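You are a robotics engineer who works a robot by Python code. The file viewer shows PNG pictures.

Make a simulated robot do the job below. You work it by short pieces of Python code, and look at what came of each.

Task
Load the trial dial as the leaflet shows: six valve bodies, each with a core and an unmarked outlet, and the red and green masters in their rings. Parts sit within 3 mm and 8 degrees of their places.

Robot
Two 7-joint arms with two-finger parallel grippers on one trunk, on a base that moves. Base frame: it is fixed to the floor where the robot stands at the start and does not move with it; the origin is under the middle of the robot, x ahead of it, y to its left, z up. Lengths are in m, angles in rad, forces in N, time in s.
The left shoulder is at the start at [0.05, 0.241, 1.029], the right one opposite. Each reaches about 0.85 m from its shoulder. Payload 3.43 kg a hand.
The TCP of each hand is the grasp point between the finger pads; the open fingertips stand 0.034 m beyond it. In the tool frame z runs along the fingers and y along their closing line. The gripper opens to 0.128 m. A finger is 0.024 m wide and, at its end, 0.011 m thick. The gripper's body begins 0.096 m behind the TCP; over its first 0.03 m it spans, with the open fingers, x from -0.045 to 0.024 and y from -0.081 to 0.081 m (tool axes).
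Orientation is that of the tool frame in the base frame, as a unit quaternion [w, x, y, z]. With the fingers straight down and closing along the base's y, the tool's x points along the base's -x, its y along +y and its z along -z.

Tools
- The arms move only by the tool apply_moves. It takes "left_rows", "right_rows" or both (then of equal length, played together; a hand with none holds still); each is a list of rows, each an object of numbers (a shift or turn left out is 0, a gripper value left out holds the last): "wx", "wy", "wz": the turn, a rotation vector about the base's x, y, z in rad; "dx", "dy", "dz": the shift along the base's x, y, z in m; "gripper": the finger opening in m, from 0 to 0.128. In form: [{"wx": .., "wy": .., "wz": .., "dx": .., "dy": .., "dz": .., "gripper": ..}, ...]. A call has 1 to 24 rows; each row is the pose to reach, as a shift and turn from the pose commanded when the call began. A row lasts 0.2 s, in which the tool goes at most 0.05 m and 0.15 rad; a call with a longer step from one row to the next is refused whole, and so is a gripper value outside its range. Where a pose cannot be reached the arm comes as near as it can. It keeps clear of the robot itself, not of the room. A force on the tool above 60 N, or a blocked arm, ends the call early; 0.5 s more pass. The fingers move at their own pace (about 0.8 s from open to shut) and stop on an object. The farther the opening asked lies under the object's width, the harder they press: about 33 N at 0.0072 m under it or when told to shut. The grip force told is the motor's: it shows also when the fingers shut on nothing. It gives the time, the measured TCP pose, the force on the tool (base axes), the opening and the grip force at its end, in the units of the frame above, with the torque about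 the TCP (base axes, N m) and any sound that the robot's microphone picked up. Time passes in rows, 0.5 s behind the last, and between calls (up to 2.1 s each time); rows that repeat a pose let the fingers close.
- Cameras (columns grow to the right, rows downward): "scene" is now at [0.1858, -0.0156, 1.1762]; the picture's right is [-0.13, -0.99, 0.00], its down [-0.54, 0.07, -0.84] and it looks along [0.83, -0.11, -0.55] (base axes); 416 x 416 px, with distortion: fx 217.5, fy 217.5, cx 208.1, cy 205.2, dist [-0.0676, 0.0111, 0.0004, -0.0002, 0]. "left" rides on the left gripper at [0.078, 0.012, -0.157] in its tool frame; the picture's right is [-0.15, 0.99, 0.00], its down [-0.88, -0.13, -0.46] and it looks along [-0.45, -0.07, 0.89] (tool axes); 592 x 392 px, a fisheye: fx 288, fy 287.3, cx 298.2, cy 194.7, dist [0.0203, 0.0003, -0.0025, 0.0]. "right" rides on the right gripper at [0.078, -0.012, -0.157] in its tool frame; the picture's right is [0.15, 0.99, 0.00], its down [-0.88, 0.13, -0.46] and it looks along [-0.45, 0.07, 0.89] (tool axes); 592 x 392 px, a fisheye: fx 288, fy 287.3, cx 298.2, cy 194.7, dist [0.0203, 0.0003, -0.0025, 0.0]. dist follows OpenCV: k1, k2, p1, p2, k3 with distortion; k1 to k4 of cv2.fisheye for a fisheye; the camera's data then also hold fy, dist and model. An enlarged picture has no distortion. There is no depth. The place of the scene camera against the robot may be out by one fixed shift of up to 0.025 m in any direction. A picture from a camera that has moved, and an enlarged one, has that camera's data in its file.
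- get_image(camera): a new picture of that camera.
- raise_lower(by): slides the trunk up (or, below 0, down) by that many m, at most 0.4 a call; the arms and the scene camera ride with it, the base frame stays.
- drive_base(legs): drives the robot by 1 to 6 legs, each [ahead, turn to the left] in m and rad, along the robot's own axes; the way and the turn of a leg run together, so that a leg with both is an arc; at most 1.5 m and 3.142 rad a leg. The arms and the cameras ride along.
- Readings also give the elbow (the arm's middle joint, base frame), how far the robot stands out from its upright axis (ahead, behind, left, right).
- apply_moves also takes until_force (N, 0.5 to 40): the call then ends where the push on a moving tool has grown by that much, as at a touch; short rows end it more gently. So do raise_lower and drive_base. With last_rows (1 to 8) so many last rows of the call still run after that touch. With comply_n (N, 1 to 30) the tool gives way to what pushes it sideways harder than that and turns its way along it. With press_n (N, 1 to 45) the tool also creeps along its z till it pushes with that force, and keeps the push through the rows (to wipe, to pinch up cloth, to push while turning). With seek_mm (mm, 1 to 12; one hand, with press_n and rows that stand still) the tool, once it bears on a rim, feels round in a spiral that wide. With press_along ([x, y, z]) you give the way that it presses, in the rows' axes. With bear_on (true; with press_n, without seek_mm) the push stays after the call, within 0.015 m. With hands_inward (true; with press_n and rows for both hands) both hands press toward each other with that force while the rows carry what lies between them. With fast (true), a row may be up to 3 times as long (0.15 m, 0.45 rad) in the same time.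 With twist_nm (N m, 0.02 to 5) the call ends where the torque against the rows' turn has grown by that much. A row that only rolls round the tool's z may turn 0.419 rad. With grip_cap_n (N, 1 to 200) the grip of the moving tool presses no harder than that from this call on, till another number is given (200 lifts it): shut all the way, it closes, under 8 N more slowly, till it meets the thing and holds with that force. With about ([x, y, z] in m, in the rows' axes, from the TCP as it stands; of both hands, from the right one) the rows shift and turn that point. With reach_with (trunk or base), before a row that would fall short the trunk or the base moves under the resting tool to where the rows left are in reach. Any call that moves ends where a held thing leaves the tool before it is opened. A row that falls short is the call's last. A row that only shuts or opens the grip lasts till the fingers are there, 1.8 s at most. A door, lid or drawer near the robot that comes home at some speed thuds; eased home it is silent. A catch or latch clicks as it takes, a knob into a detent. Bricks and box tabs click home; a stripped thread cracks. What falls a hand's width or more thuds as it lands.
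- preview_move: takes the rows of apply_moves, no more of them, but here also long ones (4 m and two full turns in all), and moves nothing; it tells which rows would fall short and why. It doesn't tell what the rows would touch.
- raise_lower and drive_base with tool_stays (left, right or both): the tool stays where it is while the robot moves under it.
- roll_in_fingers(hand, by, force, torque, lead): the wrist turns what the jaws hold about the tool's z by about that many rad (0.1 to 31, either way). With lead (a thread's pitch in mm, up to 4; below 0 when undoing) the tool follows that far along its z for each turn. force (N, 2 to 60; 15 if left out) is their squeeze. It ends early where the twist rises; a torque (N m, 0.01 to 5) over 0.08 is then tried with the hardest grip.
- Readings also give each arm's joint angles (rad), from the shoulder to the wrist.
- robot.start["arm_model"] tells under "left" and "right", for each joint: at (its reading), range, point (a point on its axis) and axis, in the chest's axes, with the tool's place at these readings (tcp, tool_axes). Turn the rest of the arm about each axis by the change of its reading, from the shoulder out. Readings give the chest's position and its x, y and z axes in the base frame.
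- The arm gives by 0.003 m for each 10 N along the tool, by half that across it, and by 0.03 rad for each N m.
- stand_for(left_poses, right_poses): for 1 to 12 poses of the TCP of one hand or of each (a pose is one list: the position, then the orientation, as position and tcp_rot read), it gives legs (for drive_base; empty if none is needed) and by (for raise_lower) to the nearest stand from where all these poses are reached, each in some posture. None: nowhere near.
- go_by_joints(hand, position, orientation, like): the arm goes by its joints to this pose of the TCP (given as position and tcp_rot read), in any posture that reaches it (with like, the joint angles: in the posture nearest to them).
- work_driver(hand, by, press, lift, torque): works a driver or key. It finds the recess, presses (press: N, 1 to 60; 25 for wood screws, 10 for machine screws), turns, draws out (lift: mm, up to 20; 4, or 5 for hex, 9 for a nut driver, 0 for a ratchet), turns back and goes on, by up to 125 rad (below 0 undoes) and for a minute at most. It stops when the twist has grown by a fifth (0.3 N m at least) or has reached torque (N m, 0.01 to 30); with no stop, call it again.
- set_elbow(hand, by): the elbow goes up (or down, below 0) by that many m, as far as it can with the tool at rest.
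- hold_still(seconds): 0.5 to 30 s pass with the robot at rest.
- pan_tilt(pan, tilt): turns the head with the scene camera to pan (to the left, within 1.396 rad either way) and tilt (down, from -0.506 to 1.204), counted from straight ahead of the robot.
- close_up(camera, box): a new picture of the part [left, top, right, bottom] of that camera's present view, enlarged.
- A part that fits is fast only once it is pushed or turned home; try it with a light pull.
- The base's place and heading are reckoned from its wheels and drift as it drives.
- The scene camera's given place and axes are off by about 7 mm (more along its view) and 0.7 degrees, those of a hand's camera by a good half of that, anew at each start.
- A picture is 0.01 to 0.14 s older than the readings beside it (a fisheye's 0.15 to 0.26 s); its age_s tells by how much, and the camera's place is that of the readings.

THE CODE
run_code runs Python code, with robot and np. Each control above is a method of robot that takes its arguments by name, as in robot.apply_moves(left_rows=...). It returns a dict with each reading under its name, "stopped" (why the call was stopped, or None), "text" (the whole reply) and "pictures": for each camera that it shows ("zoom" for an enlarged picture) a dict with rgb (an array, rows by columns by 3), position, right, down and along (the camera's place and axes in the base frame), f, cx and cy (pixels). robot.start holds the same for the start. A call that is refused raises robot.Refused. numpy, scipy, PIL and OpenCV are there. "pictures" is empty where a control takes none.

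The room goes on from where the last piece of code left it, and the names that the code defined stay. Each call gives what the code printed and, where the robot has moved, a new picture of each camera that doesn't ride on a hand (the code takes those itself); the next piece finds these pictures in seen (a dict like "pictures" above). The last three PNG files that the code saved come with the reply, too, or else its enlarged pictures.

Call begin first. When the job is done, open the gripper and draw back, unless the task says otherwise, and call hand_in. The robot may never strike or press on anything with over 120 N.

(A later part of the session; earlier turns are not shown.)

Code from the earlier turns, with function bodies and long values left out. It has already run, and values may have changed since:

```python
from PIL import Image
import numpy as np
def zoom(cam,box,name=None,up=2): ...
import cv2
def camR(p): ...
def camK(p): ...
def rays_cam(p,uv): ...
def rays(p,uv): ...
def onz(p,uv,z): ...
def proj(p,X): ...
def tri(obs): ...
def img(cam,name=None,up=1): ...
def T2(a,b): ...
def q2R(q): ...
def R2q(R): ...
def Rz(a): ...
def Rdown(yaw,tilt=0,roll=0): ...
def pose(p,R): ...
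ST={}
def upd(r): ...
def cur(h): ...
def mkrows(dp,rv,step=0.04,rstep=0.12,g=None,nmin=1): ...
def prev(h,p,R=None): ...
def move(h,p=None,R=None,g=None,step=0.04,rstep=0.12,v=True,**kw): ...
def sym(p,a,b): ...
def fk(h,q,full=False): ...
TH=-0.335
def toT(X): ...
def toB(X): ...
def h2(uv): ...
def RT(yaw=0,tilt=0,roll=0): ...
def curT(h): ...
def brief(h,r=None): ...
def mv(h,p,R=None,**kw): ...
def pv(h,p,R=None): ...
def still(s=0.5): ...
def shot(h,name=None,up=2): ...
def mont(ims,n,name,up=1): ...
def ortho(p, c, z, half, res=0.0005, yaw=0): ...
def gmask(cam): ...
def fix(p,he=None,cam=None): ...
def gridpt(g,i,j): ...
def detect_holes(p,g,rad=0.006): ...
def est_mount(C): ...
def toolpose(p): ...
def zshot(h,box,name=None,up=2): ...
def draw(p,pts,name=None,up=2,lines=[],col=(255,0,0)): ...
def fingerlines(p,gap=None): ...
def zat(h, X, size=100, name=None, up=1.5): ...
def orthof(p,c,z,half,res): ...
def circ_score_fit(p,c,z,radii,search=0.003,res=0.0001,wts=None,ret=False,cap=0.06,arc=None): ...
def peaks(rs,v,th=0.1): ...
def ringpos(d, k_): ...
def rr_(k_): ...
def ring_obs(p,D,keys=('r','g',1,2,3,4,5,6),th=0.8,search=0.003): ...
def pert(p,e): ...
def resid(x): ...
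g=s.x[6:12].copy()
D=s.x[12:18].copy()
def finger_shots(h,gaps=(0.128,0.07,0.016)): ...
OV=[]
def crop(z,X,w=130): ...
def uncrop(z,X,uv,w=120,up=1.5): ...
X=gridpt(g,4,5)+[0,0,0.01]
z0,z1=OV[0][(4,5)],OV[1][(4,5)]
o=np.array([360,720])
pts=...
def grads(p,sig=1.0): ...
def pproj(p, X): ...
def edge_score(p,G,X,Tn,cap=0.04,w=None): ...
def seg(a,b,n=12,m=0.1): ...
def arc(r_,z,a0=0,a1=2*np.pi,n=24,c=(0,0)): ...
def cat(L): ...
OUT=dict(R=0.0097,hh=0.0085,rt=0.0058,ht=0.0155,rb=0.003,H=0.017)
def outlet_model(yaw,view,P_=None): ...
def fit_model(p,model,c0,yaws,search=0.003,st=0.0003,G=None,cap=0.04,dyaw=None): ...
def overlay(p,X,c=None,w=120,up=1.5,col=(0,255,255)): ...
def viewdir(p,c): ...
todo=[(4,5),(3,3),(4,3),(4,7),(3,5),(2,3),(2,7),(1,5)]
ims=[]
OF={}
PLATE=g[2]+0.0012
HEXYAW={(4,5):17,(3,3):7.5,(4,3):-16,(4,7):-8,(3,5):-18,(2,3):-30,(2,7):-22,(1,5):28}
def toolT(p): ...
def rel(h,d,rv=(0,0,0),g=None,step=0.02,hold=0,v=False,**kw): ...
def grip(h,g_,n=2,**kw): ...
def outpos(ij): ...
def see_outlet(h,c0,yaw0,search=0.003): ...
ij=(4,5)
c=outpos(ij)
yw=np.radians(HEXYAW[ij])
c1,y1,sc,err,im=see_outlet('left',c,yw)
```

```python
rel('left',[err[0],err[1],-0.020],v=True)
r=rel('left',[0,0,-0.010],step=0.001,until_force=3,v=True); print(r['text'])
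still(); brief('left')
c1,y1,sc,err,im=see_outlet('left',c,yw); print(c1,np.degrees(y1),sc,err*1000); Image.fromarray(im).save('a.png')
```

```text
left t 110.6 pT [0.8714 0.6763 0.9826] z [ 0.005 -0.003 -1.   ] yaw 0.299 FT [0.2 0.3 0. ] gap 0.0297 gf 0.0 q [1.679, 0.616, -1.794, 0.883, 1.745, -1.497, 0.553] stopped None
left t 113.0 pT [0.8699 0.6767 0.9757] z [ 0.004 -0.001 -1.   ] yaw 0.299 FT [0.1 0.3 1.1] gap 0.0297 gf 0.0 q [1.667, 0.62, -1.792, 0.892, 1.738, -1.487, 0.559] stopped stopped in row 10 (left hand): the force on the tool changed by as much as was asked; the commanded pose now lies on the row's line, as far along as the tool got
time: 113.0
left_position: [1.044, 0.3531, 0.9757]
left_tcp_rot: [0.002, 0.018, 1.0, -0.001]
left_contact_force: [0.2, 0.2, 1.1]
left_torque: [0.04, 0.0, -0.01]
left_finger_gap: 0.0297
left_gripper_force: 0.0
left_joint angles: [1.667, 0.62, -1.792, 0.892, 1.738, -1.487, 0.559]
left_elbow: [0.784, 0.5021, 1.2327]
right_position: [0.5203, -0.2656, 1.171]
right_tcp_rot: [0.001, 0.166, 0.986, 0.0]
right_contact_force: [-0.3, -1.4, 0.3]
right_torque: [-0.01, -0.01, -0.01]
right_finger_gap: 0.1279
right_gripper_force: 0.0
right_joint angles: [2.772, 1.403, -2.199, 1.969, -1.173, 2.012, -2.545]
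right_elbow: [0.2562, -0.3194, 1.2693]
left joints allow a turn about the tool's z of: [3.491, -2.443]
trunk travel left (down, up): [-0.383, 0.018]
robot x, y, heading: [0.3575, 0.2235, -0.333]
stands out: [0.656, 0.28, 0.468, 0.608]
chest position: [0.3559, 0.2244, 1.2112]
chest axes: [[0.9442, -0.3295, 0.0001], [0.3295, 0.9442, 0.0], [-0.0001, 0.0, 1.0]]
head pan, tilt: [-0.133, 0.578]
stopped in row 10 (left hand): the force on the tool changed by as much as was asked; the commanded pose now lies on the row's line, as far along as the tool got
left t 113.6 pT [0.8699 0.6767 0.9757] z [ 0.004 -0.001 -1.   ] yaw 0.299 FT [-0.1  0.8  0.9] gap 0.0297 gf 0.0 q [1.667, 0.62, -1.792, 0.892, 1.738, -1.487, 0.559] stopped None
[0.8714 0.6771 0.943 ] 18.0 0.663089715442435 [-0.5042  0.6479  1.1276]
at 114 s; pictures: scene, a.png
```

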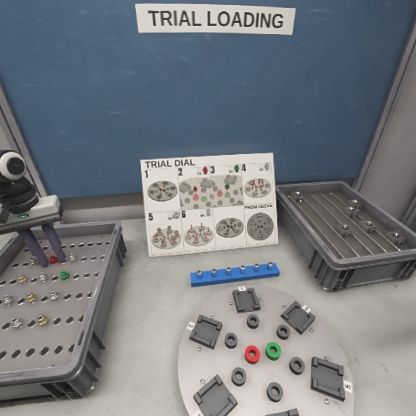

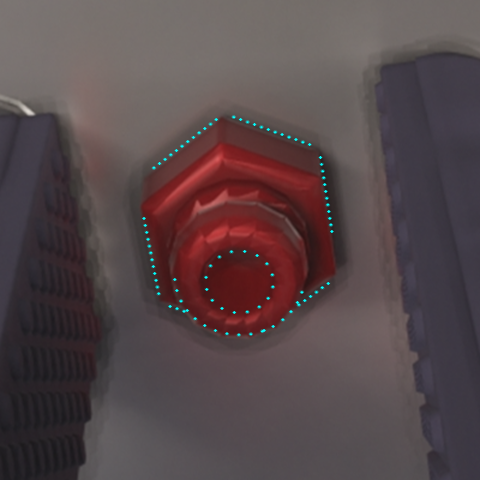

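```python
PLATE=0.9422
rel('left',[0,0.0005,0.0014],v=True)
r=grip('left',0.0,2,grip_cap_n=20); brief('left'); still(); brief('left')
z1=zshot('left',[255,125,345,215]); 
rel('left',[0,0,0.025],step=0.004,v=True); still()
z2=zshot('left',[255,125,345,215]); 
sz=zoom('scene',[20,225,90,295])
mont([z1['rgb'],z2['rgb'],cv2.resize(sz['rgb'],(592,592))],3,'m.png')
```

```text
left t 114.7 pT [0.871  0.6774 0.9775] z [ 0.005 -0.003 -1.   ] yaw 0.299 FT [ 0.4 -0.9 -1.1] gap 0.0297 gf 0.0 q [1.667, 0.616, -1.791, 0.88, 1.738, -1.491, 0.552] stopped None
left t 116.1 pT [0.8709 0.6773 0.9773] z [ 0.003 -0.003 -1.   ] yaw 0.299 FT [-0.2 -0.9 -0.7] gap 0.0162 gf 19.6 q [1.667, 0.614, -1.789, 0.88, 1.738, -1.491, 0.552] stopped None
left t 116.6 pT [0.8709 0.6773 0.9773] z [ 0.003 -0.003 -1.   ] yaw 0.299 FT [-0.8  0.2 -0.1] gap 0.0162 gf 19.2 q [1.667, 0.614, -1.789, 0.88, 1.738, -1.491, 0.552] stopped None
left t 118.3 pT [0.8727 0.6783 1.0017] z [ 0.005 -0.003 -1.   ] yaw 0.299 FT [0.6 0.1 0. ] gap 0.0162 gf 18.9 q [1.703, 0.618, -1.773, 0.88, 1.737, -1.539, 0.552] stopped None
at 119 s; pictures: scene, m.png
```

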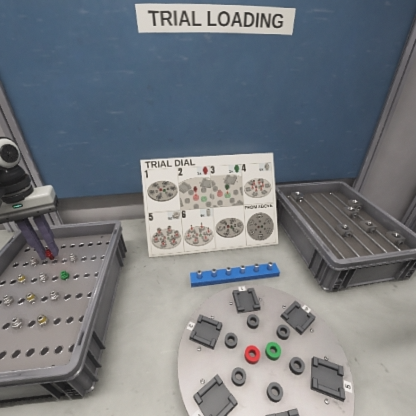

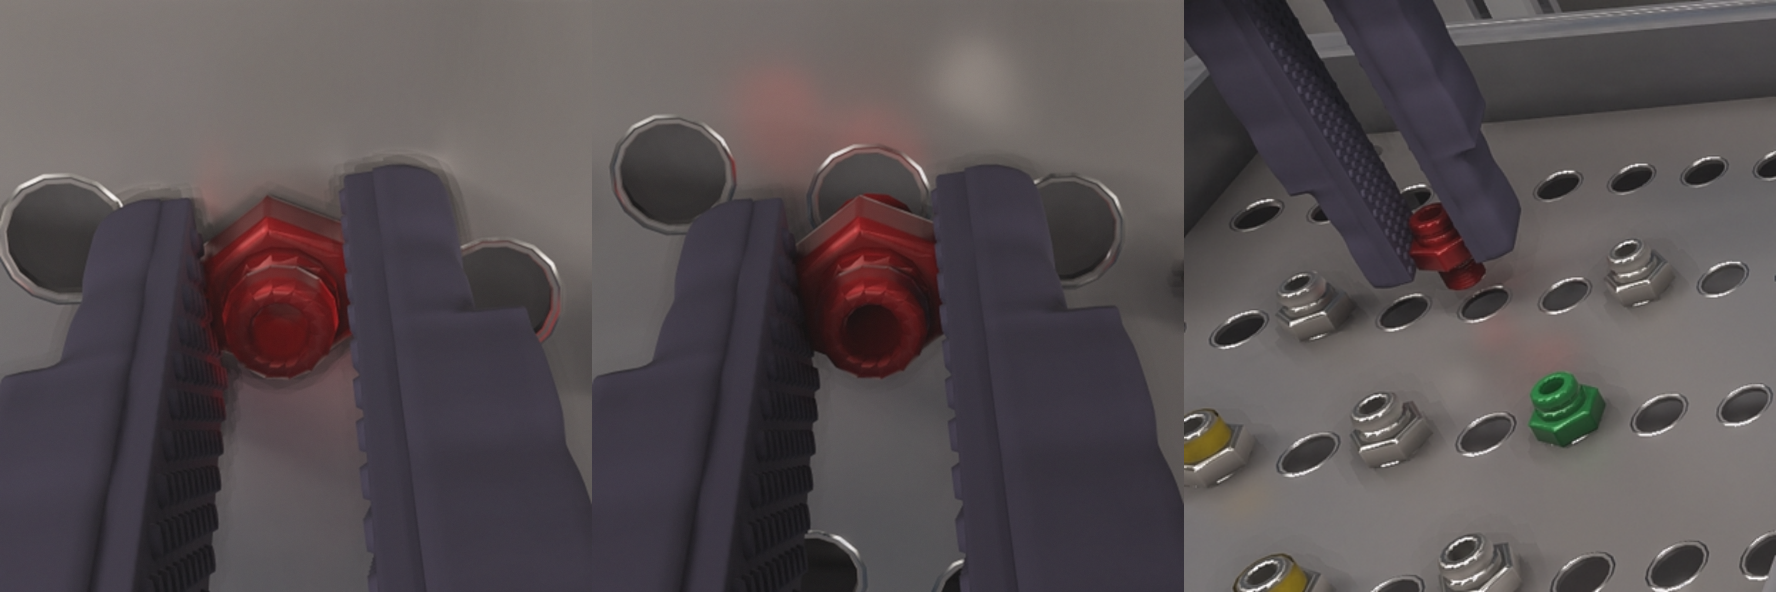

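```python
def finger_mask(z,held=None):
    p=fix(z); t,R=toolT(z); m=np.ones(z['rgb'].shape[:2],np.uint8); g_=z['gap']/2
    boxes=[]
    for s_ in(1,-1):
        boxes.append([[x,s_*y,zz] for x in(-.013,.013) for y in(g_-0.0005,g_+.013) for zz in(0.0,.035)])
        boxes.append([[x,s_*y,zz] for x in(-.013,.013) for y in(g_-0.0005,g_+.024) for zz in(-0.09,.005)])
    boxes.append([[x,y,zz] for x in(-.045,.026) for y in(-.085,.085) for zz in(-0.11,-0.094)])
    if held is not None: boxes+=held
    for b in boxes:
        uv=pproj(p,np.array(b)@R.T+t); cv2.fillConvexPoly(m,cv2.convexHull(np.clip(uv,-1e4,1e4).astype(np.int32)),0)
    return m
def masked_grads(z,held=None,sig=1.2,m=None):
    G=grads(z,sig); m=finger_mask(z,held) if m is None else m; return G[0]*m[...,None],G[1]*m[...,None]
def inhand_outlet(h,zt=0.0353):
    z=zshot(h,[255,125,345,215]); p=fix(z); t,R=toolT(z); c0=t+R[:,2]*zt; yw=np.arctan2(-R[0,1],R[1,1])
    c,y,sc=fit_model(p,outlet_model,c0,yw+np.radians(np.arange(-4,5,2)),0.002,G=masked_grads(z))
    return R.T@(c-t),y-yw,sc,overlay(p,outlet_model(y,viewdir(p,c))[0]+c,c+[0,0,.008],200,1.2)
def cyl(c,r_,z0,z1): return [[c[0]+r_*np.cos(a),c[1]+r_*np.sin(a),zz] for a in np.arange(12)*np.pi/6 for zz in(z0,z1)]
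FILLED=set()
def see_ring(h,key,ih,size=150):
    c0=ringpos(D,key); z=zat(h,c0,size); p=fix(z); t,R=toolT(z)
    G=masked_grads(z,[cyl(ih,0.0105,ih[2]-0.010,ih[2]+0.001),cyl(ih,0.0065,ih[2]-0.019,ih[2]+0.014)],1.0)
    def model(y,view):
        L=[]
        for k_ in ('r','g',1,2,3,4,5,6):
            d=ringpos(D,k_)-c0
            if np.linalg.norm(d)>0.07: continue
            n=90 if k_==key else 30
            L.append(arc(0.0143 if k_ in('r','g') else 0.0128,0,n=n,c=d))
            if k_ not in FILLED: L.append(arc(0.0074,0,n=n*2//3,c=d))
        return cat(L)
    best=None
    for dz in (-0.0015,-0.00075,0,0.00075,0.0015):
        c,y,sc=fit_model(p,model,c0+[0,0,dz],[0],0.003,G=G,cap=0.04)
        if best is None or sc>best[1]: best=(c,sc)
    c,sc=best
    part=t+R@ih; err=c-part
    return c,sc,err,overlay(p,model(0,0)[0]+c,c,280,1.0)
ih,dy,sc,im1=inhand_outlet('left'); print(ih*1000,np.degrees(dy),sc)
RZ=D[2]
def carry(h,pts):
    for p,R in pts:
        r=mv(h,p,R,v=False)
        if r['stopped']: print('STOP',r['text']); raise RuntimeError('stopped')
    brief(h)
c=ringpos(D,'r')
carry('left',[([0.86,0.67,1.06],None),([0.66,0.30,1.04],RT()),(c+[0,0,0.08],RT()),(c+[0,0,0.0353+0.013+0.007],RT())]); still()
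c1,sc,err,im2=see_ring('left','r',ih); print(c1,sc,err*1000)
Image.fromarray(im1).save('a.png');Image.fromarray(im2).save('b.png')
```

```text
[ 0.9423  0.27   35.2969] 1.0000000000000013 0.5220261493958473
left t 124.0 pT [0.6068 0.219  0.966 ] z [-0.004  0.001 -1.   ] yaw -0.001 FT [-0.7 -0.4 -0.5] gap 0.0162 gf 19.5 q [1.737, -0.117, -1.758, 1.571, 1.742, -1.37, 1.655] stopped None
[0.6071 0.2203 0.9114] 0.4265704243375826 [  0.4066   0.0078 -20.5229]
at 124 s; pictures: scene, a.png, b.png
```

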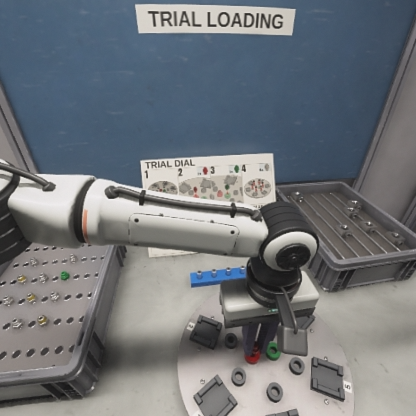

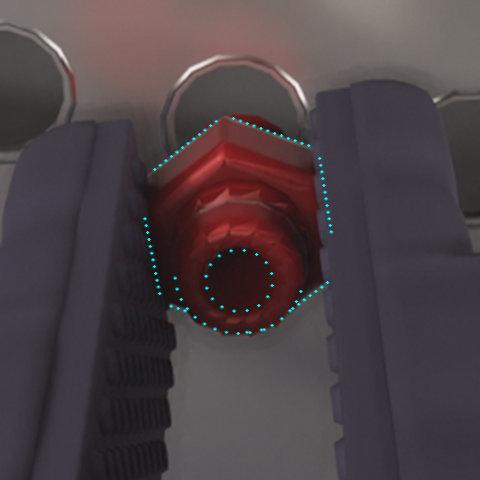

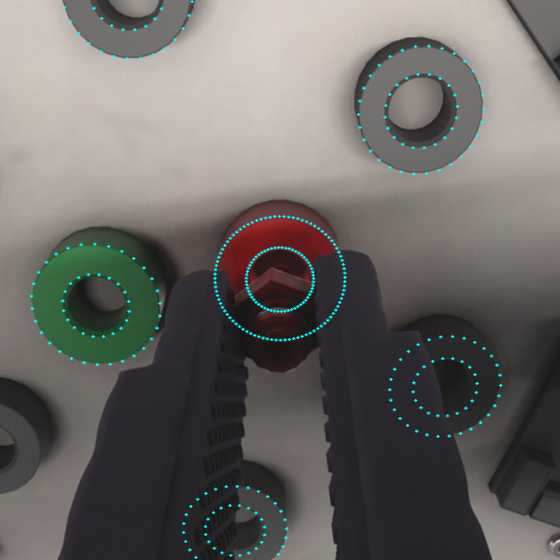

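```python
rel('left',[err[0],err[1],-0.003],v=True); still()
c1,sc,err,im2=see_ring('left','r',ih); print(c1,sc,err*1000)
r=rel('left',[err[0]*0.0,err[1]*0.0,err[2]-0.003],step=0.001,until_force=4,v=True); still(); brief('left')
c1,sc,err,im3=see_ring('left','r',ih); print(c1,sc,err*1000)
sz=zoom('scene',[220,320,290,390])
mont([im2,im3,cv2.resize(sz['rgb'],(560,560))],3,'m.png')
```

```text
left t 124.9 pT [0.6083 0.2206 0.9627] z [-0.004  0.001 -1.   ] yaw -0.001 FT [-0.4  0.9 -0.1] gap 0.0162 gf 20.2 q [1.731, -0.119, -1.761, 1.567, 1.738, -1.368, 1.653] stopped None
[0.6073 0.2201 0.9106] 0.42258161069661054 [ -0.5182   0.1299 -17.712 ]
left t 129.9 pT [0.6101 0.2194 0.9451] z [-0.002  0.002 -1.   ] yaw -0.001 FT [ 0.4 -0.5  0.8] gap 0.0161 gf 19.1 q [1.696, -0.126, -1.791, 1.56, 1.705, -1.34, 1.656] stopped None
left t 130.4 pT [0.61   0.2192 0.9451] z [-0.003  0.004 -1.   ] yaw 0.008 FT [0.1 0.1 2.1] gap 0.0161 gf 18.9 q [1.696, -0.126, -1.792, 1.562, 1.703, -1.34, 1.667] stopped None
[0.6079 0.2202 0.9099] 0.33133755636508416 [-0.5522  0.5405  1.2817]
at 130 s; pictures: scene, m.png
```

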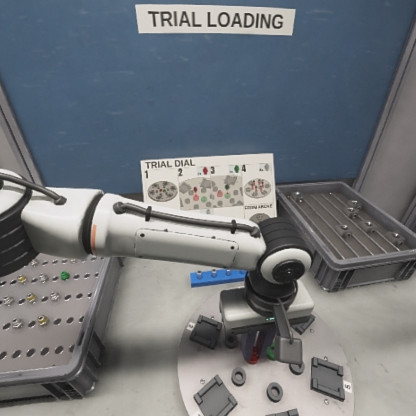

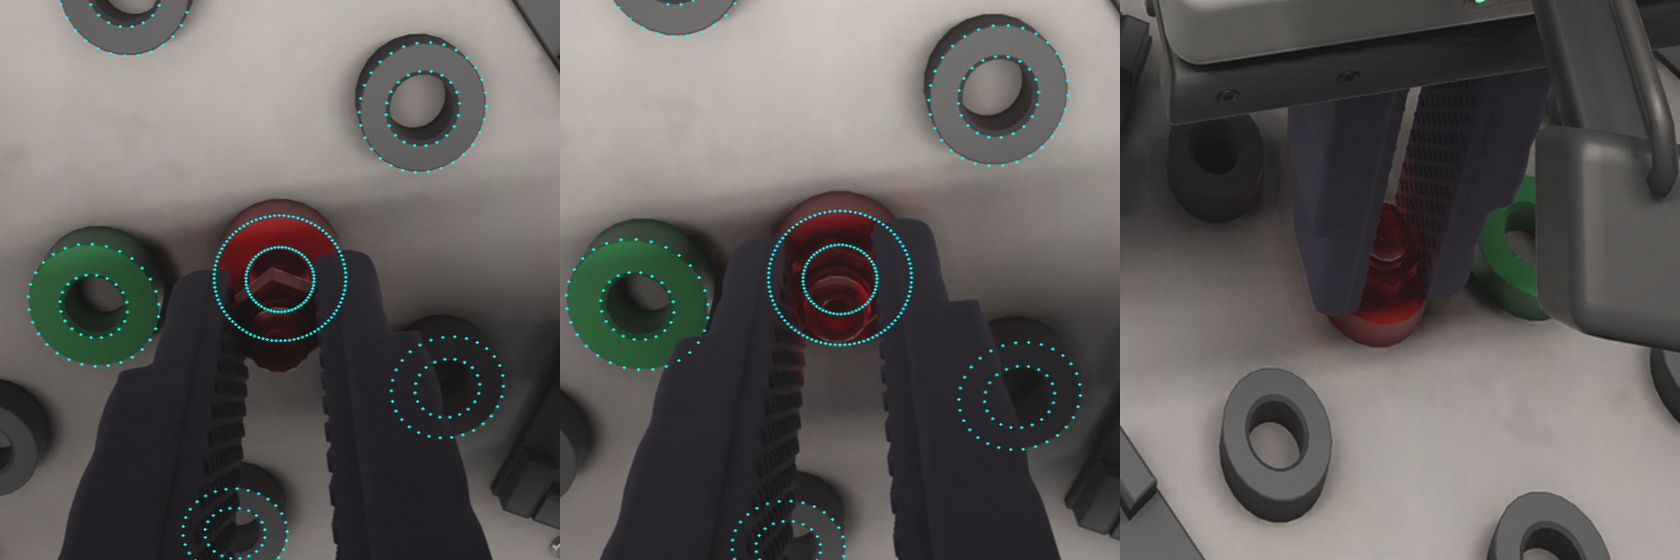

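```python
D[2]=0.9104
rel('left',[0,0,0.0005]); grip('left',0.026,2); brief('left')
rel('left',[0,0,0.05],step=0.01,v=True); still()
def check_outlet(h,key):
    c0=ringpos(D,key); z=zat(h,c0+[0,0,0.008],90); p=fix(z)
    c,y,sc=fit_model(p,outlet_model,c0,np.radians(np.arange(-12,13,3)),0.003,G=masked_grads(z))
    print('seated',key,'offset mm',(c-c0)*1000,'yaw',round(np.degrees(y),1),'score',round(sc,2))
    return overlay(p,outlet_model(y,viewdir(p,c))[0]+c,c+[0,0,.008],200,1.2)
im=check_outlet('left','r'); sz=zoom('scene',[220,320,290,390])
mont([im,cv2.resize(sz['rgb'],(480,480))],2,'m.png')
```

```text
left t 131.5 pT [0.6099 0.2192 0.9451] z [-0.003  0.004 -1.   ] yaw 0.008 FT [-0.5  0.6  0.2] gap 0.026 gf 0.0 q [1.696, -0.126, -1.791, 1.562, 1.703, -1.34, 1.667] stopped None
left t 132.9 pT [0.6092 0.2192 0.9945] z [-0.003  0.004 -1.   ] yaw 0.008 FT [ 0.1 -0.1 -0.6] gap 0.026 gf 0.1 q [1.792, -0.11, -1.714, 1.567, 1.796, -1.412, 1.651] stopped None
seated r offset mm [0.78 0.54 0.  ] yaw 2.3 score 0.59
at 133 s; pictures: scene, m.png
```

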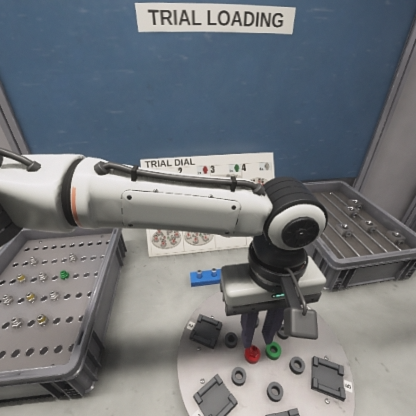

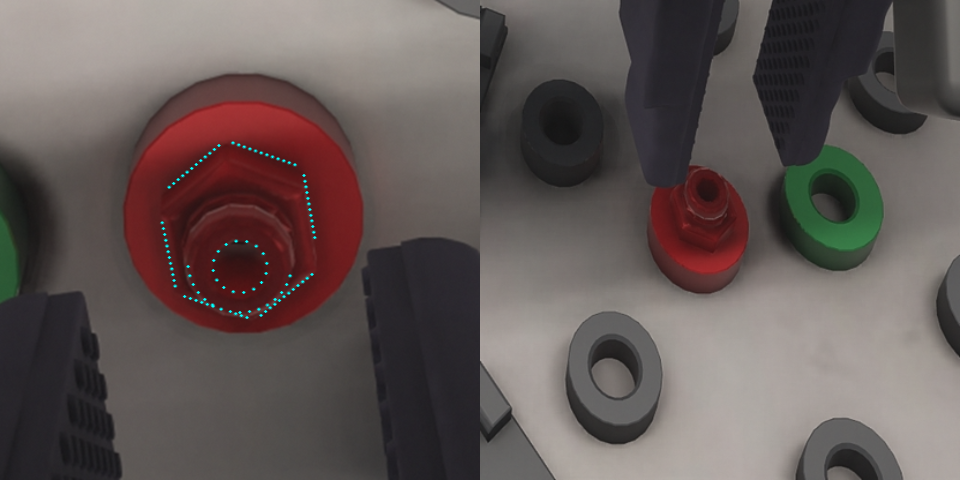

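```python
FILLED.add('r')
def need(c,msg):
    if not c: raise RuntimeError(msg)
def pick_outlet(ij,h='left'):
    c=outpos(ij); yw=np.radians(HEXYAW[ij]); p0=curT(h)
    grip(h,0.030,1)
    pts=[]
    if p0[1]<0.45: pts+=[([p0[0],p0[1],1.0],None)] if p0[2]<0.99 else []; pts+=[([0.66,0.36,1.07],RT())]
    carry(h,pts+[([c[0],c[1],1.07],RT(yw)),(c+[0,0,0.060],RT(yw))]); still()
    c1,y1,sc,err,im0=see_outlet(h,c,yw); print('hover',np.degrees(y1).round(1),round(sc,2),err*1000); need(sc>0.4 and np.abs(err[:2]).max()<0.004,'outlet not found')
    r=rel(h,[err[0],err[1],err[2]+0.006],rv=[0,0,y1-yw],step=0.007); need(not r['stopped'],'stopped'); still()
    c1,y1,sc,err,im1=see_outlet(h,c1,y1,0.002); print('low',np.degrees(y1).round(1),round(sc,2),err*1000); need(sc>0.35 and np.abs(err[:2]).max()<0.0025,'outlet not centred')
    r=rel(h,[err[0],err[1],err[2]-0.002],step=0.001,until_force=3); still(); brief(h)
    rel(h,[0,0,0.0014])
    grip(h,0.0,2,grip_cap_n=20); brief(h); need(0.0152<ST[h+'_finger_gap']<0.0172,'bad gap')
    r=rel(h,[0,0,0.025],step=0.004); need(not r['stopped'],'stopped'); still()
    ih,dy,sc,im2=inhand_outlet(h); print('in hand',ih*1000,np.degrees(dy).round(1),round(sc,2),ST[h+'_finger_gap']); need(0.0152<ST[h+'_finger_gap']<0.0172,'bad gap')
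    return ih,[im1,im2]
def place_outlet(key,ih,h='left'):
    c=ringpos(D,key); p0=curT(h)
    carry(h,[([p0[0],p0[1],1.07],None),([0.66,0.36,1.07],RT()),(c+[0,0,0.10],RT()),(c+[0,0,0.0353+0.013+0.006],RT())]); still()
    for it in range(3):
        c1,sc,err,im1=see_ring(h,key,ih); print('ring',key,(c1-c)*1000,round(sc,2),err*1000); need(sc>0.2 and np.abs(err[:2]).max()<0.004,'ring not found')
        if np.linalg.norm(err[:2])<0.0006: break
        rel(h,[err[0]*0.8,err[1]*0.8,-0.001]); still()
    r=rel(h,[0,0,err[2]-0.004],step=0.001,until_force=4); still(); brief(h)
    c1,sc,err,im2=see_ring(h,key,ih); print('down',round(sc,2),err*1000); need(curT(h)[2]<c[2]+0.0353+0.003,'not fully in')
    rel(h,[0,0,0.0005]); grip(h,0.026,2); need(ST[h+'_finger_gap']>0.024,'not open')
    rel(h,[0,0,0.05],step=0.01); still(); FILLED.add(key)
    return [cv2.resize(im1,(480,480)),check_outlet(h,key)]
for k_ in ('g',1,2,3,4,5,6): print(k_,pv('left',ringpos(D,k_)+[0,0,0.035],RT()))
ih,ims=pick_outlet((3,3)); ims+=place_outlet('g',ih); mont(ims,4,'m.png')
```

```text
g every row is in reach
1 every row is in reach
2 every row is in reach
3 every row is in reach
4 every row is in reach
5 left hand would fall short: row 3 (row 3: the arm would meet the robot's body; short by 0.02 m and 0.0 rad; no clear posture reaches the last pose from here; it does with the tool turned by [-0.244, 0.087, 0.0] rad about the base axes; with reach_with the robot looks for a place from which the rows are in reach)
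6 left hand would fall short: row 3 (row 3: the arm would meet the robot's body; short by 0.021 m and 0.0 rad; no clear posture reaches the last pose from here; it does with the tool turned by [-0.244, 0.087, 0.0] rad about the base axes; with reach_with the robot looks for a place from which the rows are in reach)
left t 138.5 pT [0.8134 0.6249 1.0026] z [ 0.001  0.002 -1.   ] yaw 0.135 FT [-0.3 -0.5  0.3] gap 0.03 gf 0.0 q [1.735, 0.754, -1.751, 1.333, 1.698, -1.536, 0.702] stopped None
hover 8.0 0.74 [  1.2611   1.2667 -27.6667]
low 7.0 0.68 [ 0.1704 -0.255  -5.7031]
left t 143.4 pT [0.8154 0.6265 0.9766] z [ 0.001  0.004 -1.   ] yaw 0.143 FT [-0.2  0.3 -0.1] gap 0.03 gf 0.0 q [1.684, 0.752, -1.754, 1.326, 1.672, -1.489, 0.705] stopped None
left t 145.2 pT [0.8153 0.6257 0.976 ] z [ 0.001  0.002 -1.   ] yaw 0.143 FT [-1.1  0.1 -0.2] gap 0.016 gf 18.9 q [1.684, 0.752, -1.752, 1.326, 1.674, -1.491, 0.705] stopped None
in hand [ 1.007   0.3054 35.2973] -1.0 0.5 0.016
left t 153.0 pT [0.6058 0.1772 0.9658] z [-0.002 -0.    -1.   ] yaw 0.003 FT [-0.5  1.  -0.4] gap 0.016 gf 19.3 q [1.71, -0.251, -1.737, 1.405, 1.742, -1.398, 1.635] stopped None
ring g [0.18 0.18 0.75] 0.33 [  1.7047   0.7851 -20.4906]
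ring g [-0.48 -0.48  1.5 ] 0.34 [  0.4926  -0.2658 -19.8536]
left t 160.5 pT [0.6083 0.1786 0.9443] z [-0.002 -0.    -1.   ] yaw 0.001 FT [0.5 0.3 0.1] gap 0.016 gf 18.9 q [1.669, -0.255, -1.77, 1.398, 1.707, -1.368, 1.634] stopped None
down 0.25 [-0.2265 -0.1844  1.6869]
seated g offset mm [-0.3 -1.2  0. ] yaw -0.8 score 0.48
at 164 s; pictures: scene, m.png
```

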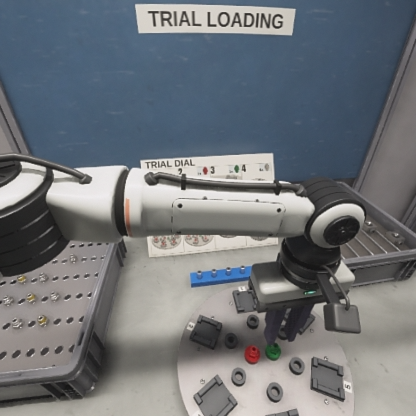

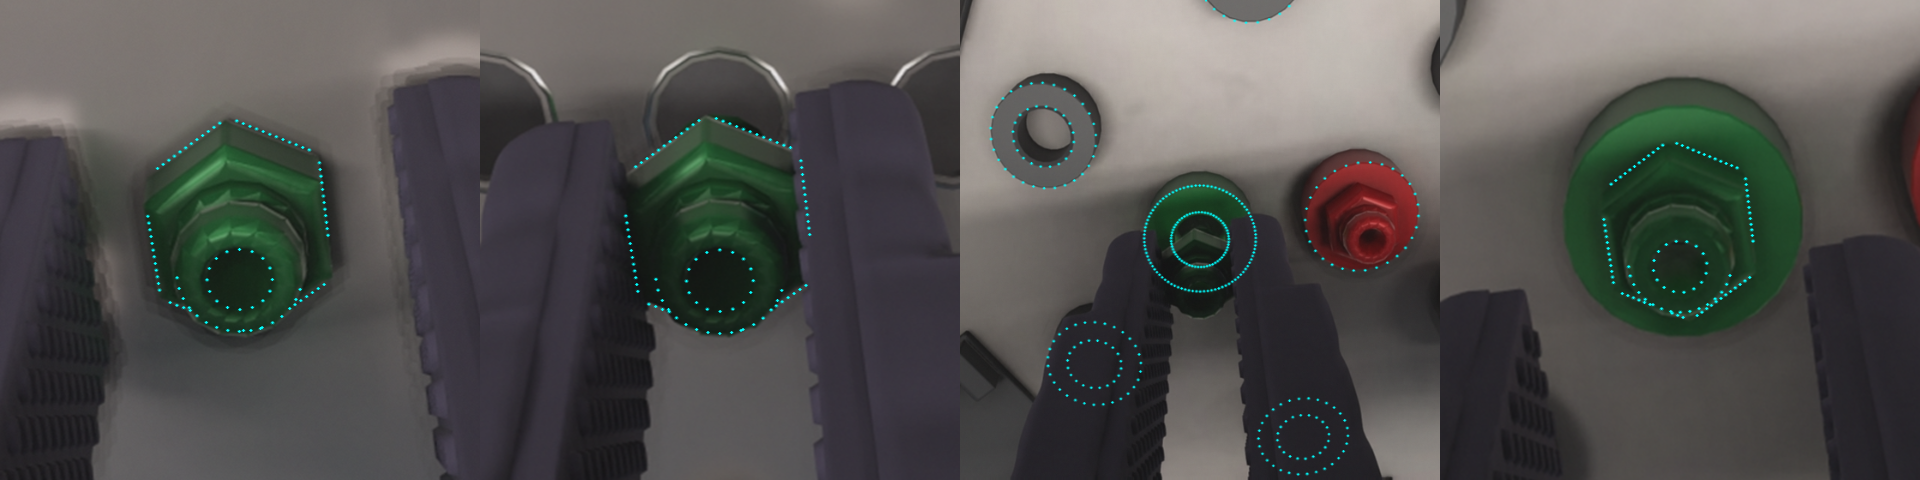

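```python
ims=[]
for ij,key in [((4,7),1),((4,3),2)]:
    ih,a=pick_outlet(ij); ims+=a+place_outlet(key,ih); mont(ims,4,'m.png')
```

```text
left t 169.4 pT [0.8711 0.7277 1.0026] z [ 0.002  0.002 -1.   ] yaw -0.137 FT [-0.4 -0.3 -0.3] gap 0.0302 gf 0.1 q [1.648, 0.653, -1.665, 0.775, 1.644, -1.578, -0.019] stopped None
hover -9.0 0.72 [  0.4548  -0.1872 -27.9071]
low -9.0 0.78 [-0.6101 -0.0664 -4.9302]
left t 174.3 pT [0.8713 0.7283 0.9757] z [ 0.004  0.002 -1.   ] yaw -0.156 FT [ 0.1 -0.4 -0.3] gap 0.03 gf 0.0 q [1.597, 0.658, -1.656, 0.782, 1.63, -1.534, -0.033] stopped None
left t 176.1 pT [0.8697 0.7273 0.9772] z [ 0.004  0.002 -1.   ] yaw -0.156 FT [ 0.3 -0.5 -0.1] gap 0.0158 gf 19.3 q [1.599, 0.658, -1.655, 0.787, 1.63, -1.536, -0.03] stopped None
in hand [ 0.1823  0.2545 35.3002] -0.5 0.52 0.0161
left t 184.4 pT [0.6717 0.2    0.9633] z [ 0.003  0.005 -1.   ] yaw 0.006 FT [-0.3 -0.1 -0.2] gap 0.0161 gf 18.5 q [1.628, -0.188, -1.705, 1.267, 1.667, -1.452, 1.452] stopped None
ring 1 [1.74 0.18 0.75] 0.39 [  1.0193  -1.3936 -18.0625]
ring 1 [1.56 0.12 0.  ] 0.4 [  0.0188   0.4749 -15.6705]
left t 191.3 pT [0.6724 0.1988 0.9452] z [ 0.002  0.002 -1.   ] yaw 0.005 FT [-0.7  0.7  0.4] gap 0.0161 gf 18.9 q [1.593, -0.199, -1.726, 1.246, 1.641, -1.429, 1.445] stopped None
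down 0.27 [0.0749 0.8703 1.7591]
seated 1 offset mm [-0.42 -0.9   0.  ] yaw 0.8 score 0.79
left t 199.7 pT [0.8708 0.6262 1.0008] z [-0.     0.004 -1.   ] yaw -0.285 FT [ 0.2 -0.3  0.5] gap 0.0299 gf 0.0 q [1.627, 0.562, -1.621, 0.944, 1.618, -1.583, 0.096] stopped None
hover -17.5 0.74 [  0.876   -0.4007 -25.4534]
low -17.0 0.75 [ 0.6581  0.2865 -6.507 ]
left t 204.6 pT [0.8718 0.6261 0.9765] z [-0.     0.004 -1.   ] yaw -0.306 FT [ 0.1  0.9 -0.4] gap 0.0299 gf 0.0 q [1.58, 0.562, -1.618, 0.944, 1.597, -1.543, 0.075] stopped None
left t 206.5 pT [0.8711 0.6257 0.9775] z [-0.     0.004 -1.   ] yaw -0.306 FT [ 0.2  0.3 -0.5] gap 0.0163 gf 19.2 q [1.581, 0.562, -1.616, 0.944, 1.597, -1.545, 0.075] stopped None
in hand [-0.2546  0.1232 35.3   ] -0.5 0.48 0.016
left t 214.1 pT [0.6391 0.2529 0.9647] z [-0.006  0.001 -1.   ] yaw -0.001 FT [-1.1  0.8  0.2] gap 0.016 gf 19.0 q [1.625, 0.007, -1.677, 1.588, 1.628, -1.463, 1.576] stopped None
ring 2 [1.02 1.62 0.75] 0.34 [  0.3532   1.1328 -19.6498]
ring 2 [ 0.    0.24 -0.75] 0.34 [  0.2687  -0.0592 -19.1219]
left t 221.3 pT [0.6394 0.254  0.9443] z [-0.006  0.001 -1.   ] yaw -0.001 FT [-0.3 -1.   0.3] gap 0.016 gf 19.0 q [1.587, 0.007, -1.705, 1.583, 1.592, -1.435, 1.574] stopped None
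down 0.25 [-0.4667  0.1847  2.1851]
seated 2 offset mm [1.2  1.08 0.  ] yaw 0.0 score 0.78
at 224 s; pictures: scene, m.png
```

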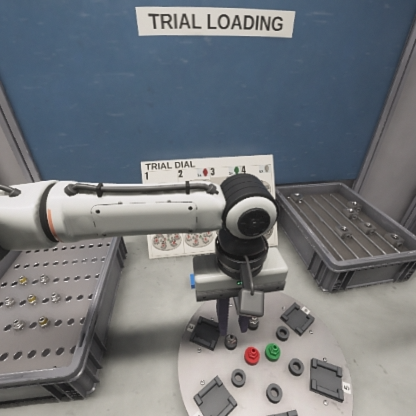

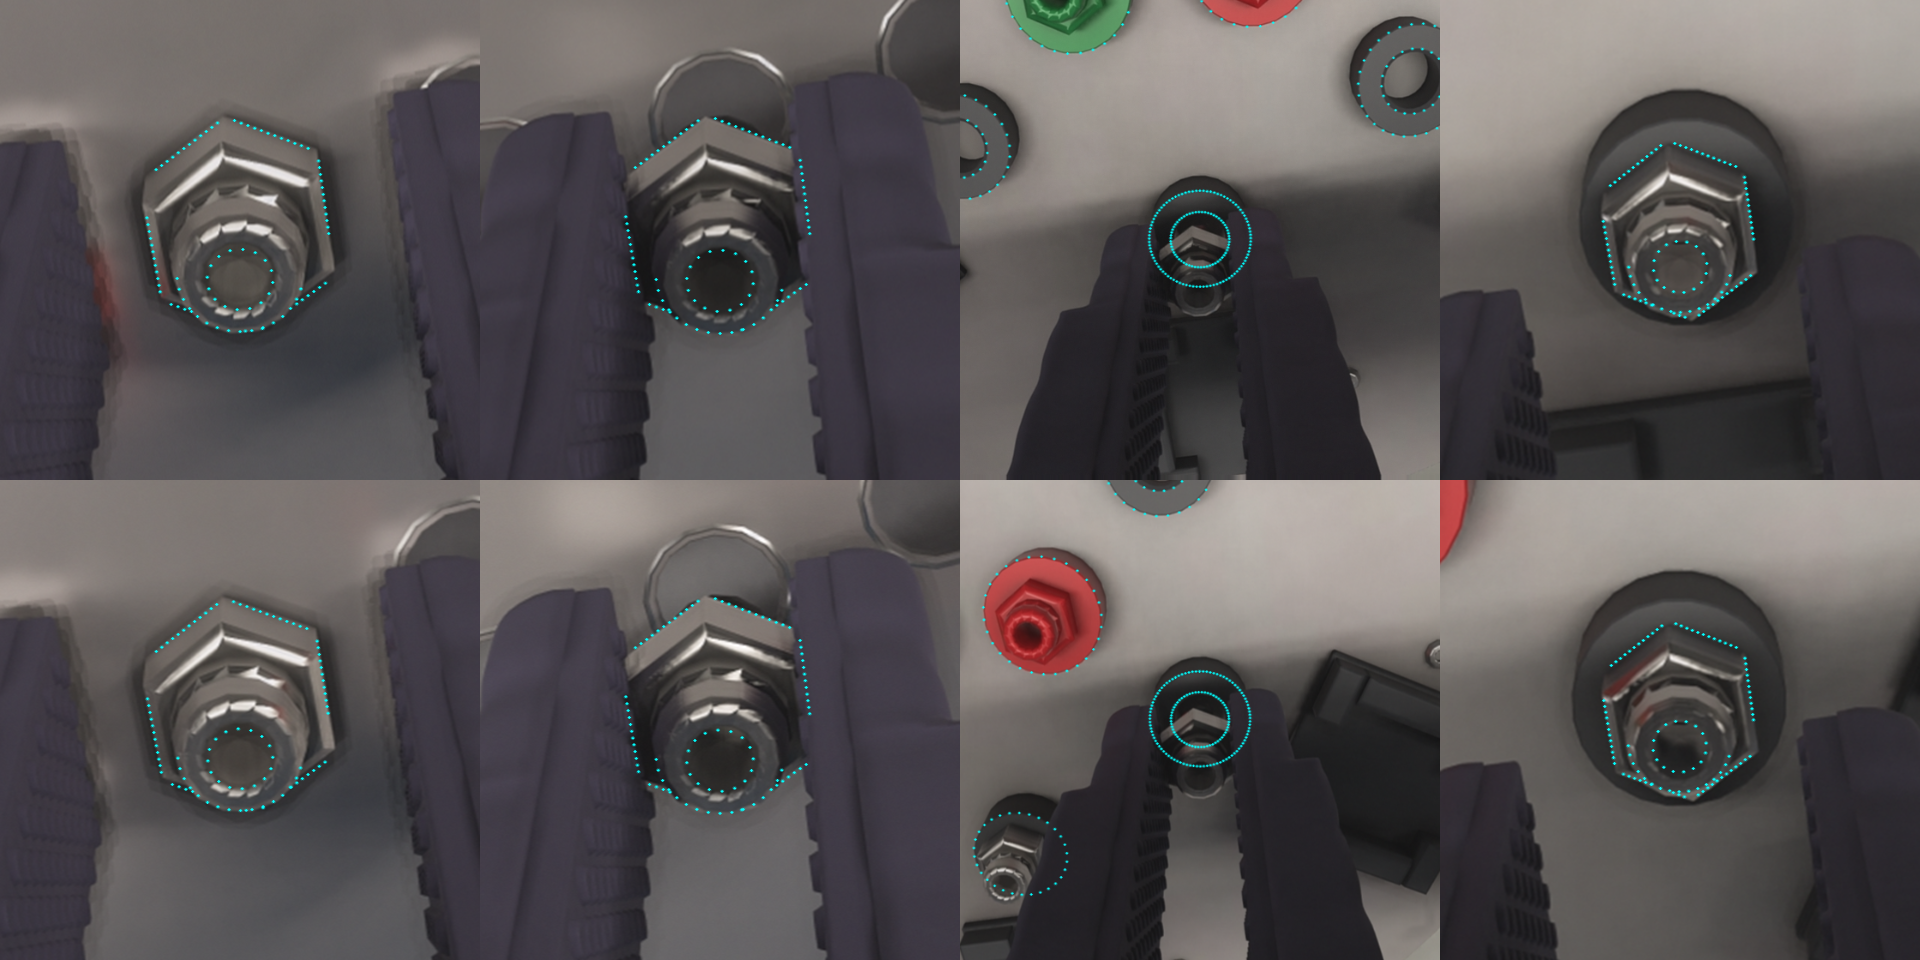

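```python
see_ring.__defaults__=(180,)
ims=[]
for ij,key in [((3,5),3),((2,7),4)]:
    ih,a=pick_outlet(ij); ims+=a+place_outlet(key,ih); mont(ims,4,'m.png')
```

```text
left t 229.5 pT [0.8135 0.6765 1.0028] z [-0.002  0.004 -1.   ] yaw -0.314 FT [0.6 0.4 0.6] gap 0.03 gf 0.1 q [1.597, 0.834, -1.553, 1.281, 1.576, -1.614, 0.133] stopped None
hover -20.0 0.74 [  0.3961   0.6752 -26.7913]
low -19.5 0.74 [ 0.4451  0.7297 -6.6537]
left t 234.3 pT [0.8134 0.6749 0.9764] z [-0.002  0.004 -1.   ] yaw -0.352 FT [0.2 0.2 0.1] gap 0.03 gf 0.0 q [1.555, 0.834, -1.578, 1.278, 1.564, -1.553, 0.094] stopped None
left t 235.9 pT [0.815  0.6773 0.9775] z [ 0.     0.002 -1.   ] yaw -0.352 FT [-0.6 -0.3  0. ] gap 0.016 gf 18.8 q [1.557, 0.836, -1.576, 1.276, 1.564, -1.555, 0.091] stopped None
in hand [ 0.0083  0.487  35.3005] 0.5 0.51 0.016
left t 243.8 pT [0.5762 0.2519 0.9626] z [-0.006  0.001 -1.   ] yaw 0.001 FT [ 1.5 -0.3  0.4] gap 0.016 gf 18.8 q [1.576, -0.007, -1.667, 1.778, 1.564, -1.473, 1.785] stopped None
ring 3 [-1.32  2.04  1.5 ] 0.33 [ -0.4924   2.5525 -16.8183]
ring 3 [-0.48  2.22  0.75] 0.32 [ -0.5555   0.7829 -16.5213]
ring 3 [-0.54  0.54  0.75] 0.33 [  0.2195   0.5851 -15.8173]
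left t 251.9 pT [0.5751 0.2558 0.9445] z [-0.006  0.001 -1.   ] yaw 0.001 FT [-0.1  0.7  0.2] gap 0.016 gf 19.6 q [1.543, 0.0, -1.7, 1.782, 1.524, -1.449, 1.787] stopped None
down 0.26 [ 0.2819 -1.0272  0.5413]
seated 3 offset mm [-0.66  1.26  0.  ] yaw 0.0 score 0.7
left t 260.6 pT [0.757  0.7263 1.0025] z [ 0.002  0.004 -1.   ] yaw -0.386 FT [ 0.9 -0.7  0. ] gap 0.03 gf 0.0 q [1.51, 1.077, -1.457, 1.513, 1.534, -1.628, 0.049] stopped None
hover -23.5 0.74 [  0.1269   0.4896 -26.2054]
low -27.5 0.65 [-0.6751  0.7521 -6.6716]
left t 265.5 pT [0.7564 0.7261 0.976 ] z [ 0.002  0.004 -1.   ] yaw -0.408 FT [-0.   0.1  0.8] gap 0.03 gf 0.1 q [1.457, 1.08, -1.466, 1.518, 1.513, -1.573, 0.028] stopped None
left t 267.3 pT [0.7568 0.7274 0.9783] z [ 0.002  0.004 -1.   ] yaw -0.408 FT [ 0.2 -1.  -0.6] gap 0.0165 gf 19.4 q [1.459, 1.08, -1.466, 1.518, 1.513, -1.574, 0.03] stopped None
in hand [-1.2101  0.1748 35.2987] -2.0 0.48 0.0165
left t 275.3 pT [0.543  0.2001 0.964 ] z [ 0.004  0.001 -1.   ] yaw -0.007 FT [-0.8 -0.4  0.3] gap 0.0165 gf 18.6 q [1.543, -0.192, -1.613, 1.679, 1.536, -1.541, 1.866] stopped None
ring 4 [-1.08 -0.12  0.75] 0.2 [ -0.9919  -0.3793 -18.7116]
Traceback (most recent call last):
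  File "code41", line 5, in <module>
    ih,a=pick_outlet(ij); ims+=a+place_outlet(key,ih); mont(ims,4,'m.png')
                                 ~~~~~~~~~~~~^^^^^^^^
  File "code39", line 24, in place_outlet
    c1,sc,err,im1=see_ring(h,key,ih); print('ring',key,(c1-c)*1000,round(sc,2),err*1000); need(sc>0.2 and np.abs(err[:2]).max()<0.004,'ring not found')
                                                                                          ~~~~^^^^^^^^^^^^^^^^^^^^^^^^^^^^^^^^^^^^^^^^^^^^^^^^^^^^^^^^^
  File "code39", line 4, in need
    if not c: raise RuntimeError(msg)
              ^^^^^^^^^^^^^^^^^^^^^^^
RuntimeError: ring not found
at 276 s; pictures: scene, m.png
```

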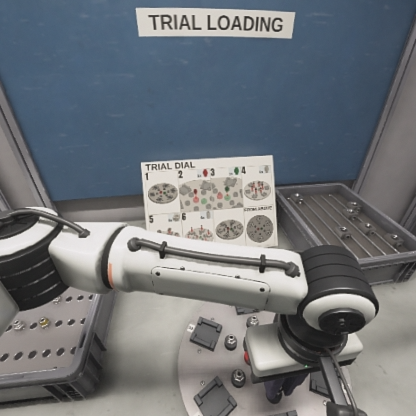

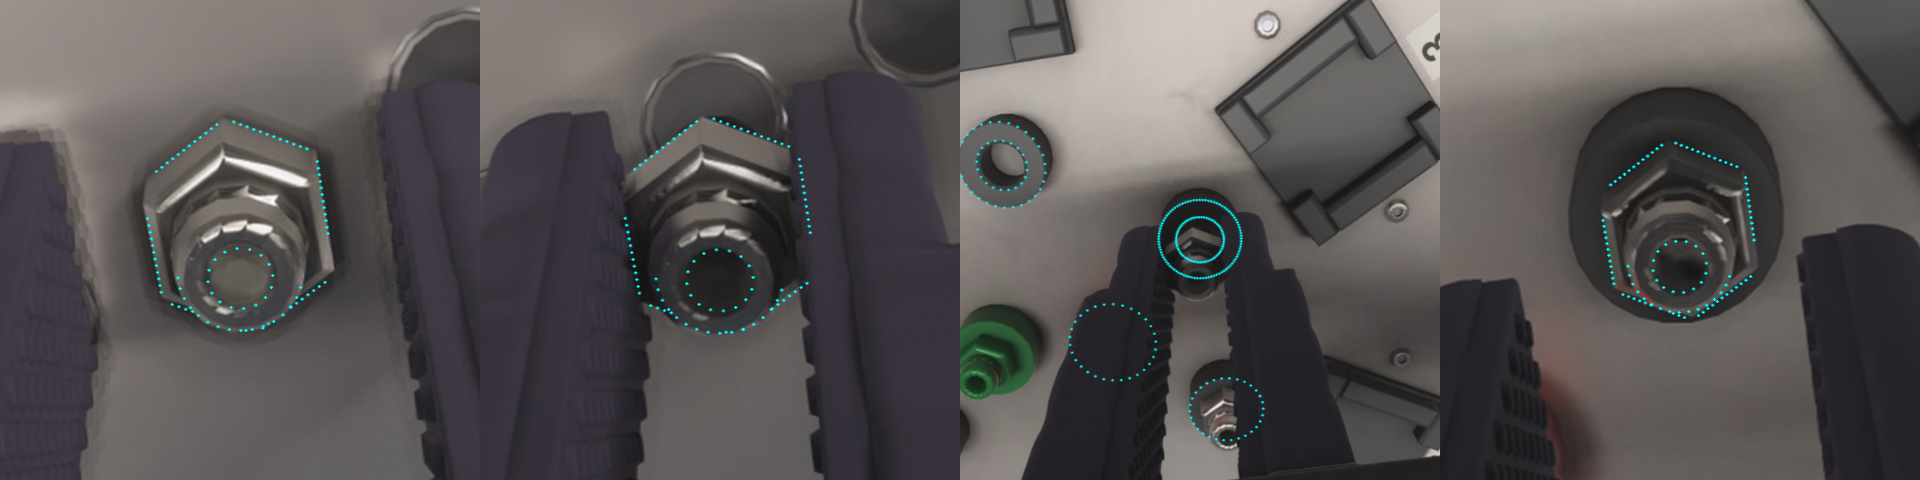

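```python
ih,dy,sc,im0=inhand_outlet('left'); print(ih*1000,np.degrees(dy),sc)
c1,sc,err,im1=see_ring('left',4,ih); print(c1,sc,err*1000)
mont([cv2.resize(im0,(840,840)),cv2.resize(im1,(840,840))],2,'m.png')
```

```text
[-1.1192  0.1088 35.3042] 1.0000000000000002 0.4894115946611757
[0.5435 0.1993 0.9112] 0.19802807731844208 [ -0.9005  -0.3141 -18.7056]
at 276 s; pictures: m.png
```

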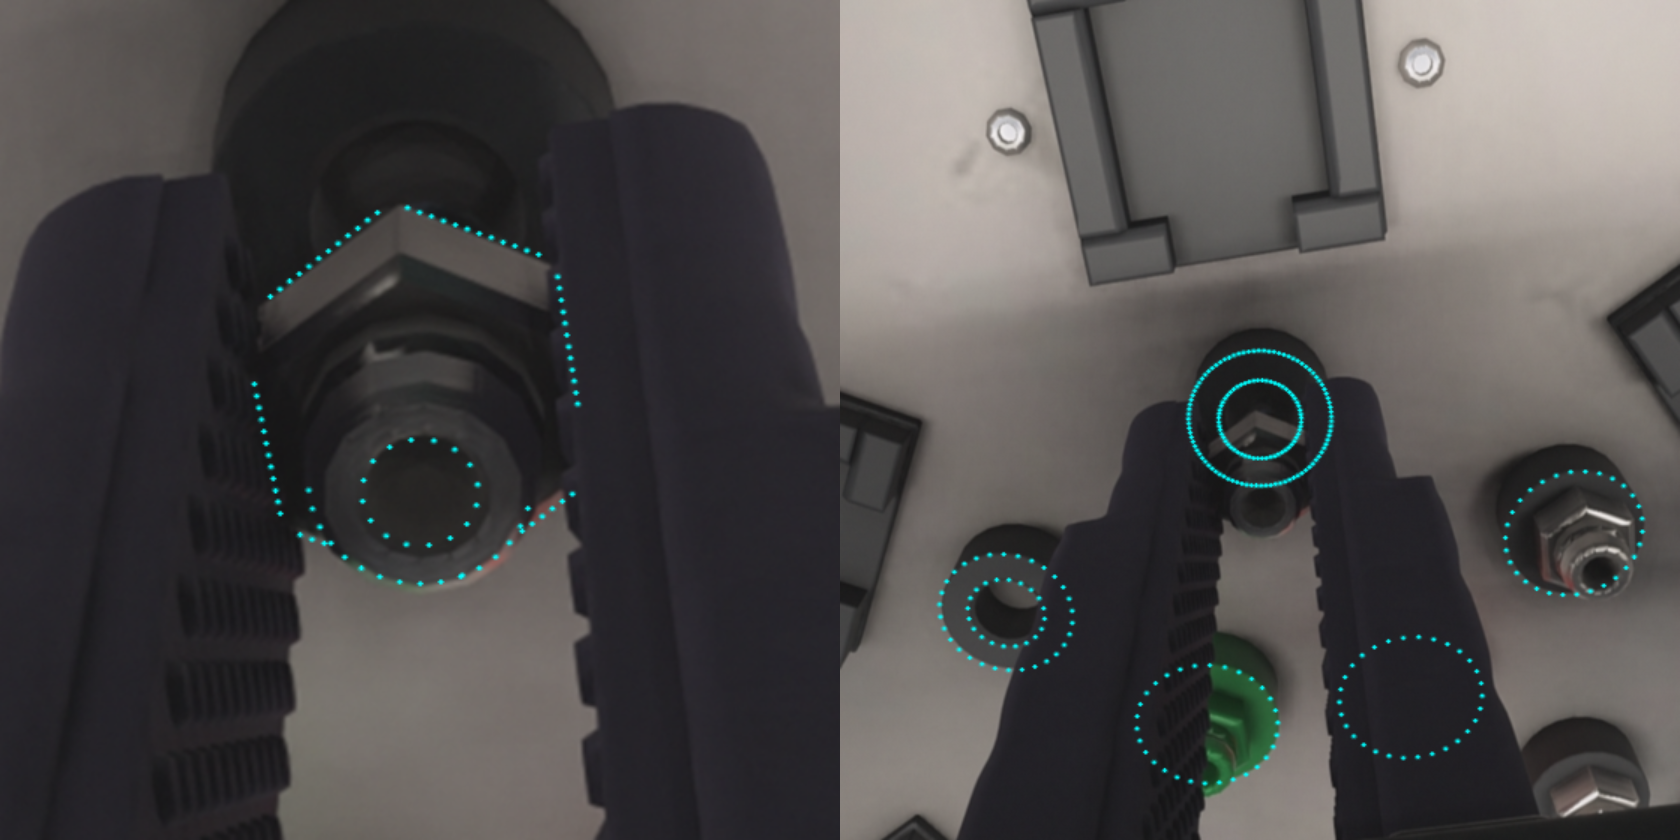

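```python
def seat_outlet(key,ih,h='left'):
    c=ringpos(D,key)
    for it in range(3):
        c1,sc,err,im1=see_ring(h,key,ih); print('ring',key,(c1-c)*1000,round(sc,2),err*1000); need(sc>0.13 and np.abs(err[:2]).max()<0.004,'ring not found')
        if np.linalg.norm(err[:2])<0.0006: break
        rel(h,[err[0]*0.8,err[1]*0.8,-0.001]); still()
    r=rel(h,[0,0,err[2]-0.004],step=0.001,until_force=4); still(); brief(h)
    c1,sc,err,im2=see_ring(h,key,ih); print('down',round(sc,2),err*1000); need(curT(h)[2]<c[2]+0.0353+0.003,'not fully in')
    rel(h,[0,0,0.0005]); grip(h,0.026,2); need(ST[h+'_finger_gap']>0.024,'not open')
    rel(h,[0,0,0.05],step=0.01); still(); FILLED.add(key)
    return [cv2.resize(im1,(480,480)),check_outlet(h,key)]
ims=seat_outlet(4,ih); mont(ims,2,'m.png')
carry('left',[([0.66,0.36,1.07],RT())])
print(ST['text'])
```

```text
ring 4 [-1.02 -0.18  0.75] 0.2 [ -0.8405  -0.3741 -18.7056]
ring 4 [-1.14  0.12  0.75] 0.2 [ -1.0867  -0.4819 -17.381 ]
ring 4 [0.   1.02 0.  ] 0.18 [  0.458    0.6347 -16.8803]
left t 283.9 pT [0.5416 0.1998 0.9442] z [ 0.004  0.001 -1.   ] yaw -0.007 FT [ 0.5 -0.2  0. ] gap 0.0165 gf 19.4 q [1.508, -0.194, -1.651, 1.676, 1.499, -1.511, 1.868] stopped None
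down 0.15 [-0.6778 -0.1987  2.1131]
seated 4 offset mm [-1.68  0.18  0.  ] yaw -3.0 score 0.74
left t 289.0 pT [0.6584 0.3602 1.0689] z [ 0.005 -0.007 -1.   ] yaw -0.001 FT [-0.5 -0.5 -0.4] gap 0.0261 gf 0.0 q [1.656, 0.335, -1.405, 1.792, 1.691, -1.733, 1.477] stopped None
time: 289.0
left_position: [0.7402, 0.1237, 1.0689]
left_tcp_rot: [0.002, 0.167, 0.986, -0.004]
left_contact_force: [-0.6, -0.3, -0.4]
left_torque: [0.0, -0.01, 0.01]
left_finger_gap: 0.0261
left_gripper_force: 0.0
left_joint angles: [1.656, 0.335, -1.405, 1.792, 1.691, -1.733, 1.477]
left_elbow: [0.7885, 0.4148, 1.253]
right_position: [0.5204, -0.2656, 1.171]
right_tcp_rot: [0.0, 0.167, 0.986, 0.0]
right_contact_force: [-0.2, 0.4, 0.5]
right_torque: [0.03, 0.0, -0.01]
right_finger_gap: 0.1279
right_gripper_force: 0.0
right_joint angles: [2.761, 1.424, -2.21, 1.993, -1.194, 1.998, -2.545]
right_elbow: [0.2588, -0.3185, 1.2781]
left joints allow a turn about the tool's z of: [4.363, -1.571]
trunk travel left (down, up): [-0.392, 0.009]
robot x, y, heading: [0.3575, 0.2235, -0.333]
stands out: [0.441, 0.28, 0.38, 0.609]
chest position: [0.3551, 0.2261, 1.2239]
chest axes: [[0.9442, -0.3295, 0.0], [0.3295, 0.9442, 0.0001], [0.0, -0.0001, 1.0]]
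head pan, tilt: [-0.133, 0.578]
at 289 s; pictures: scene, m.png
```

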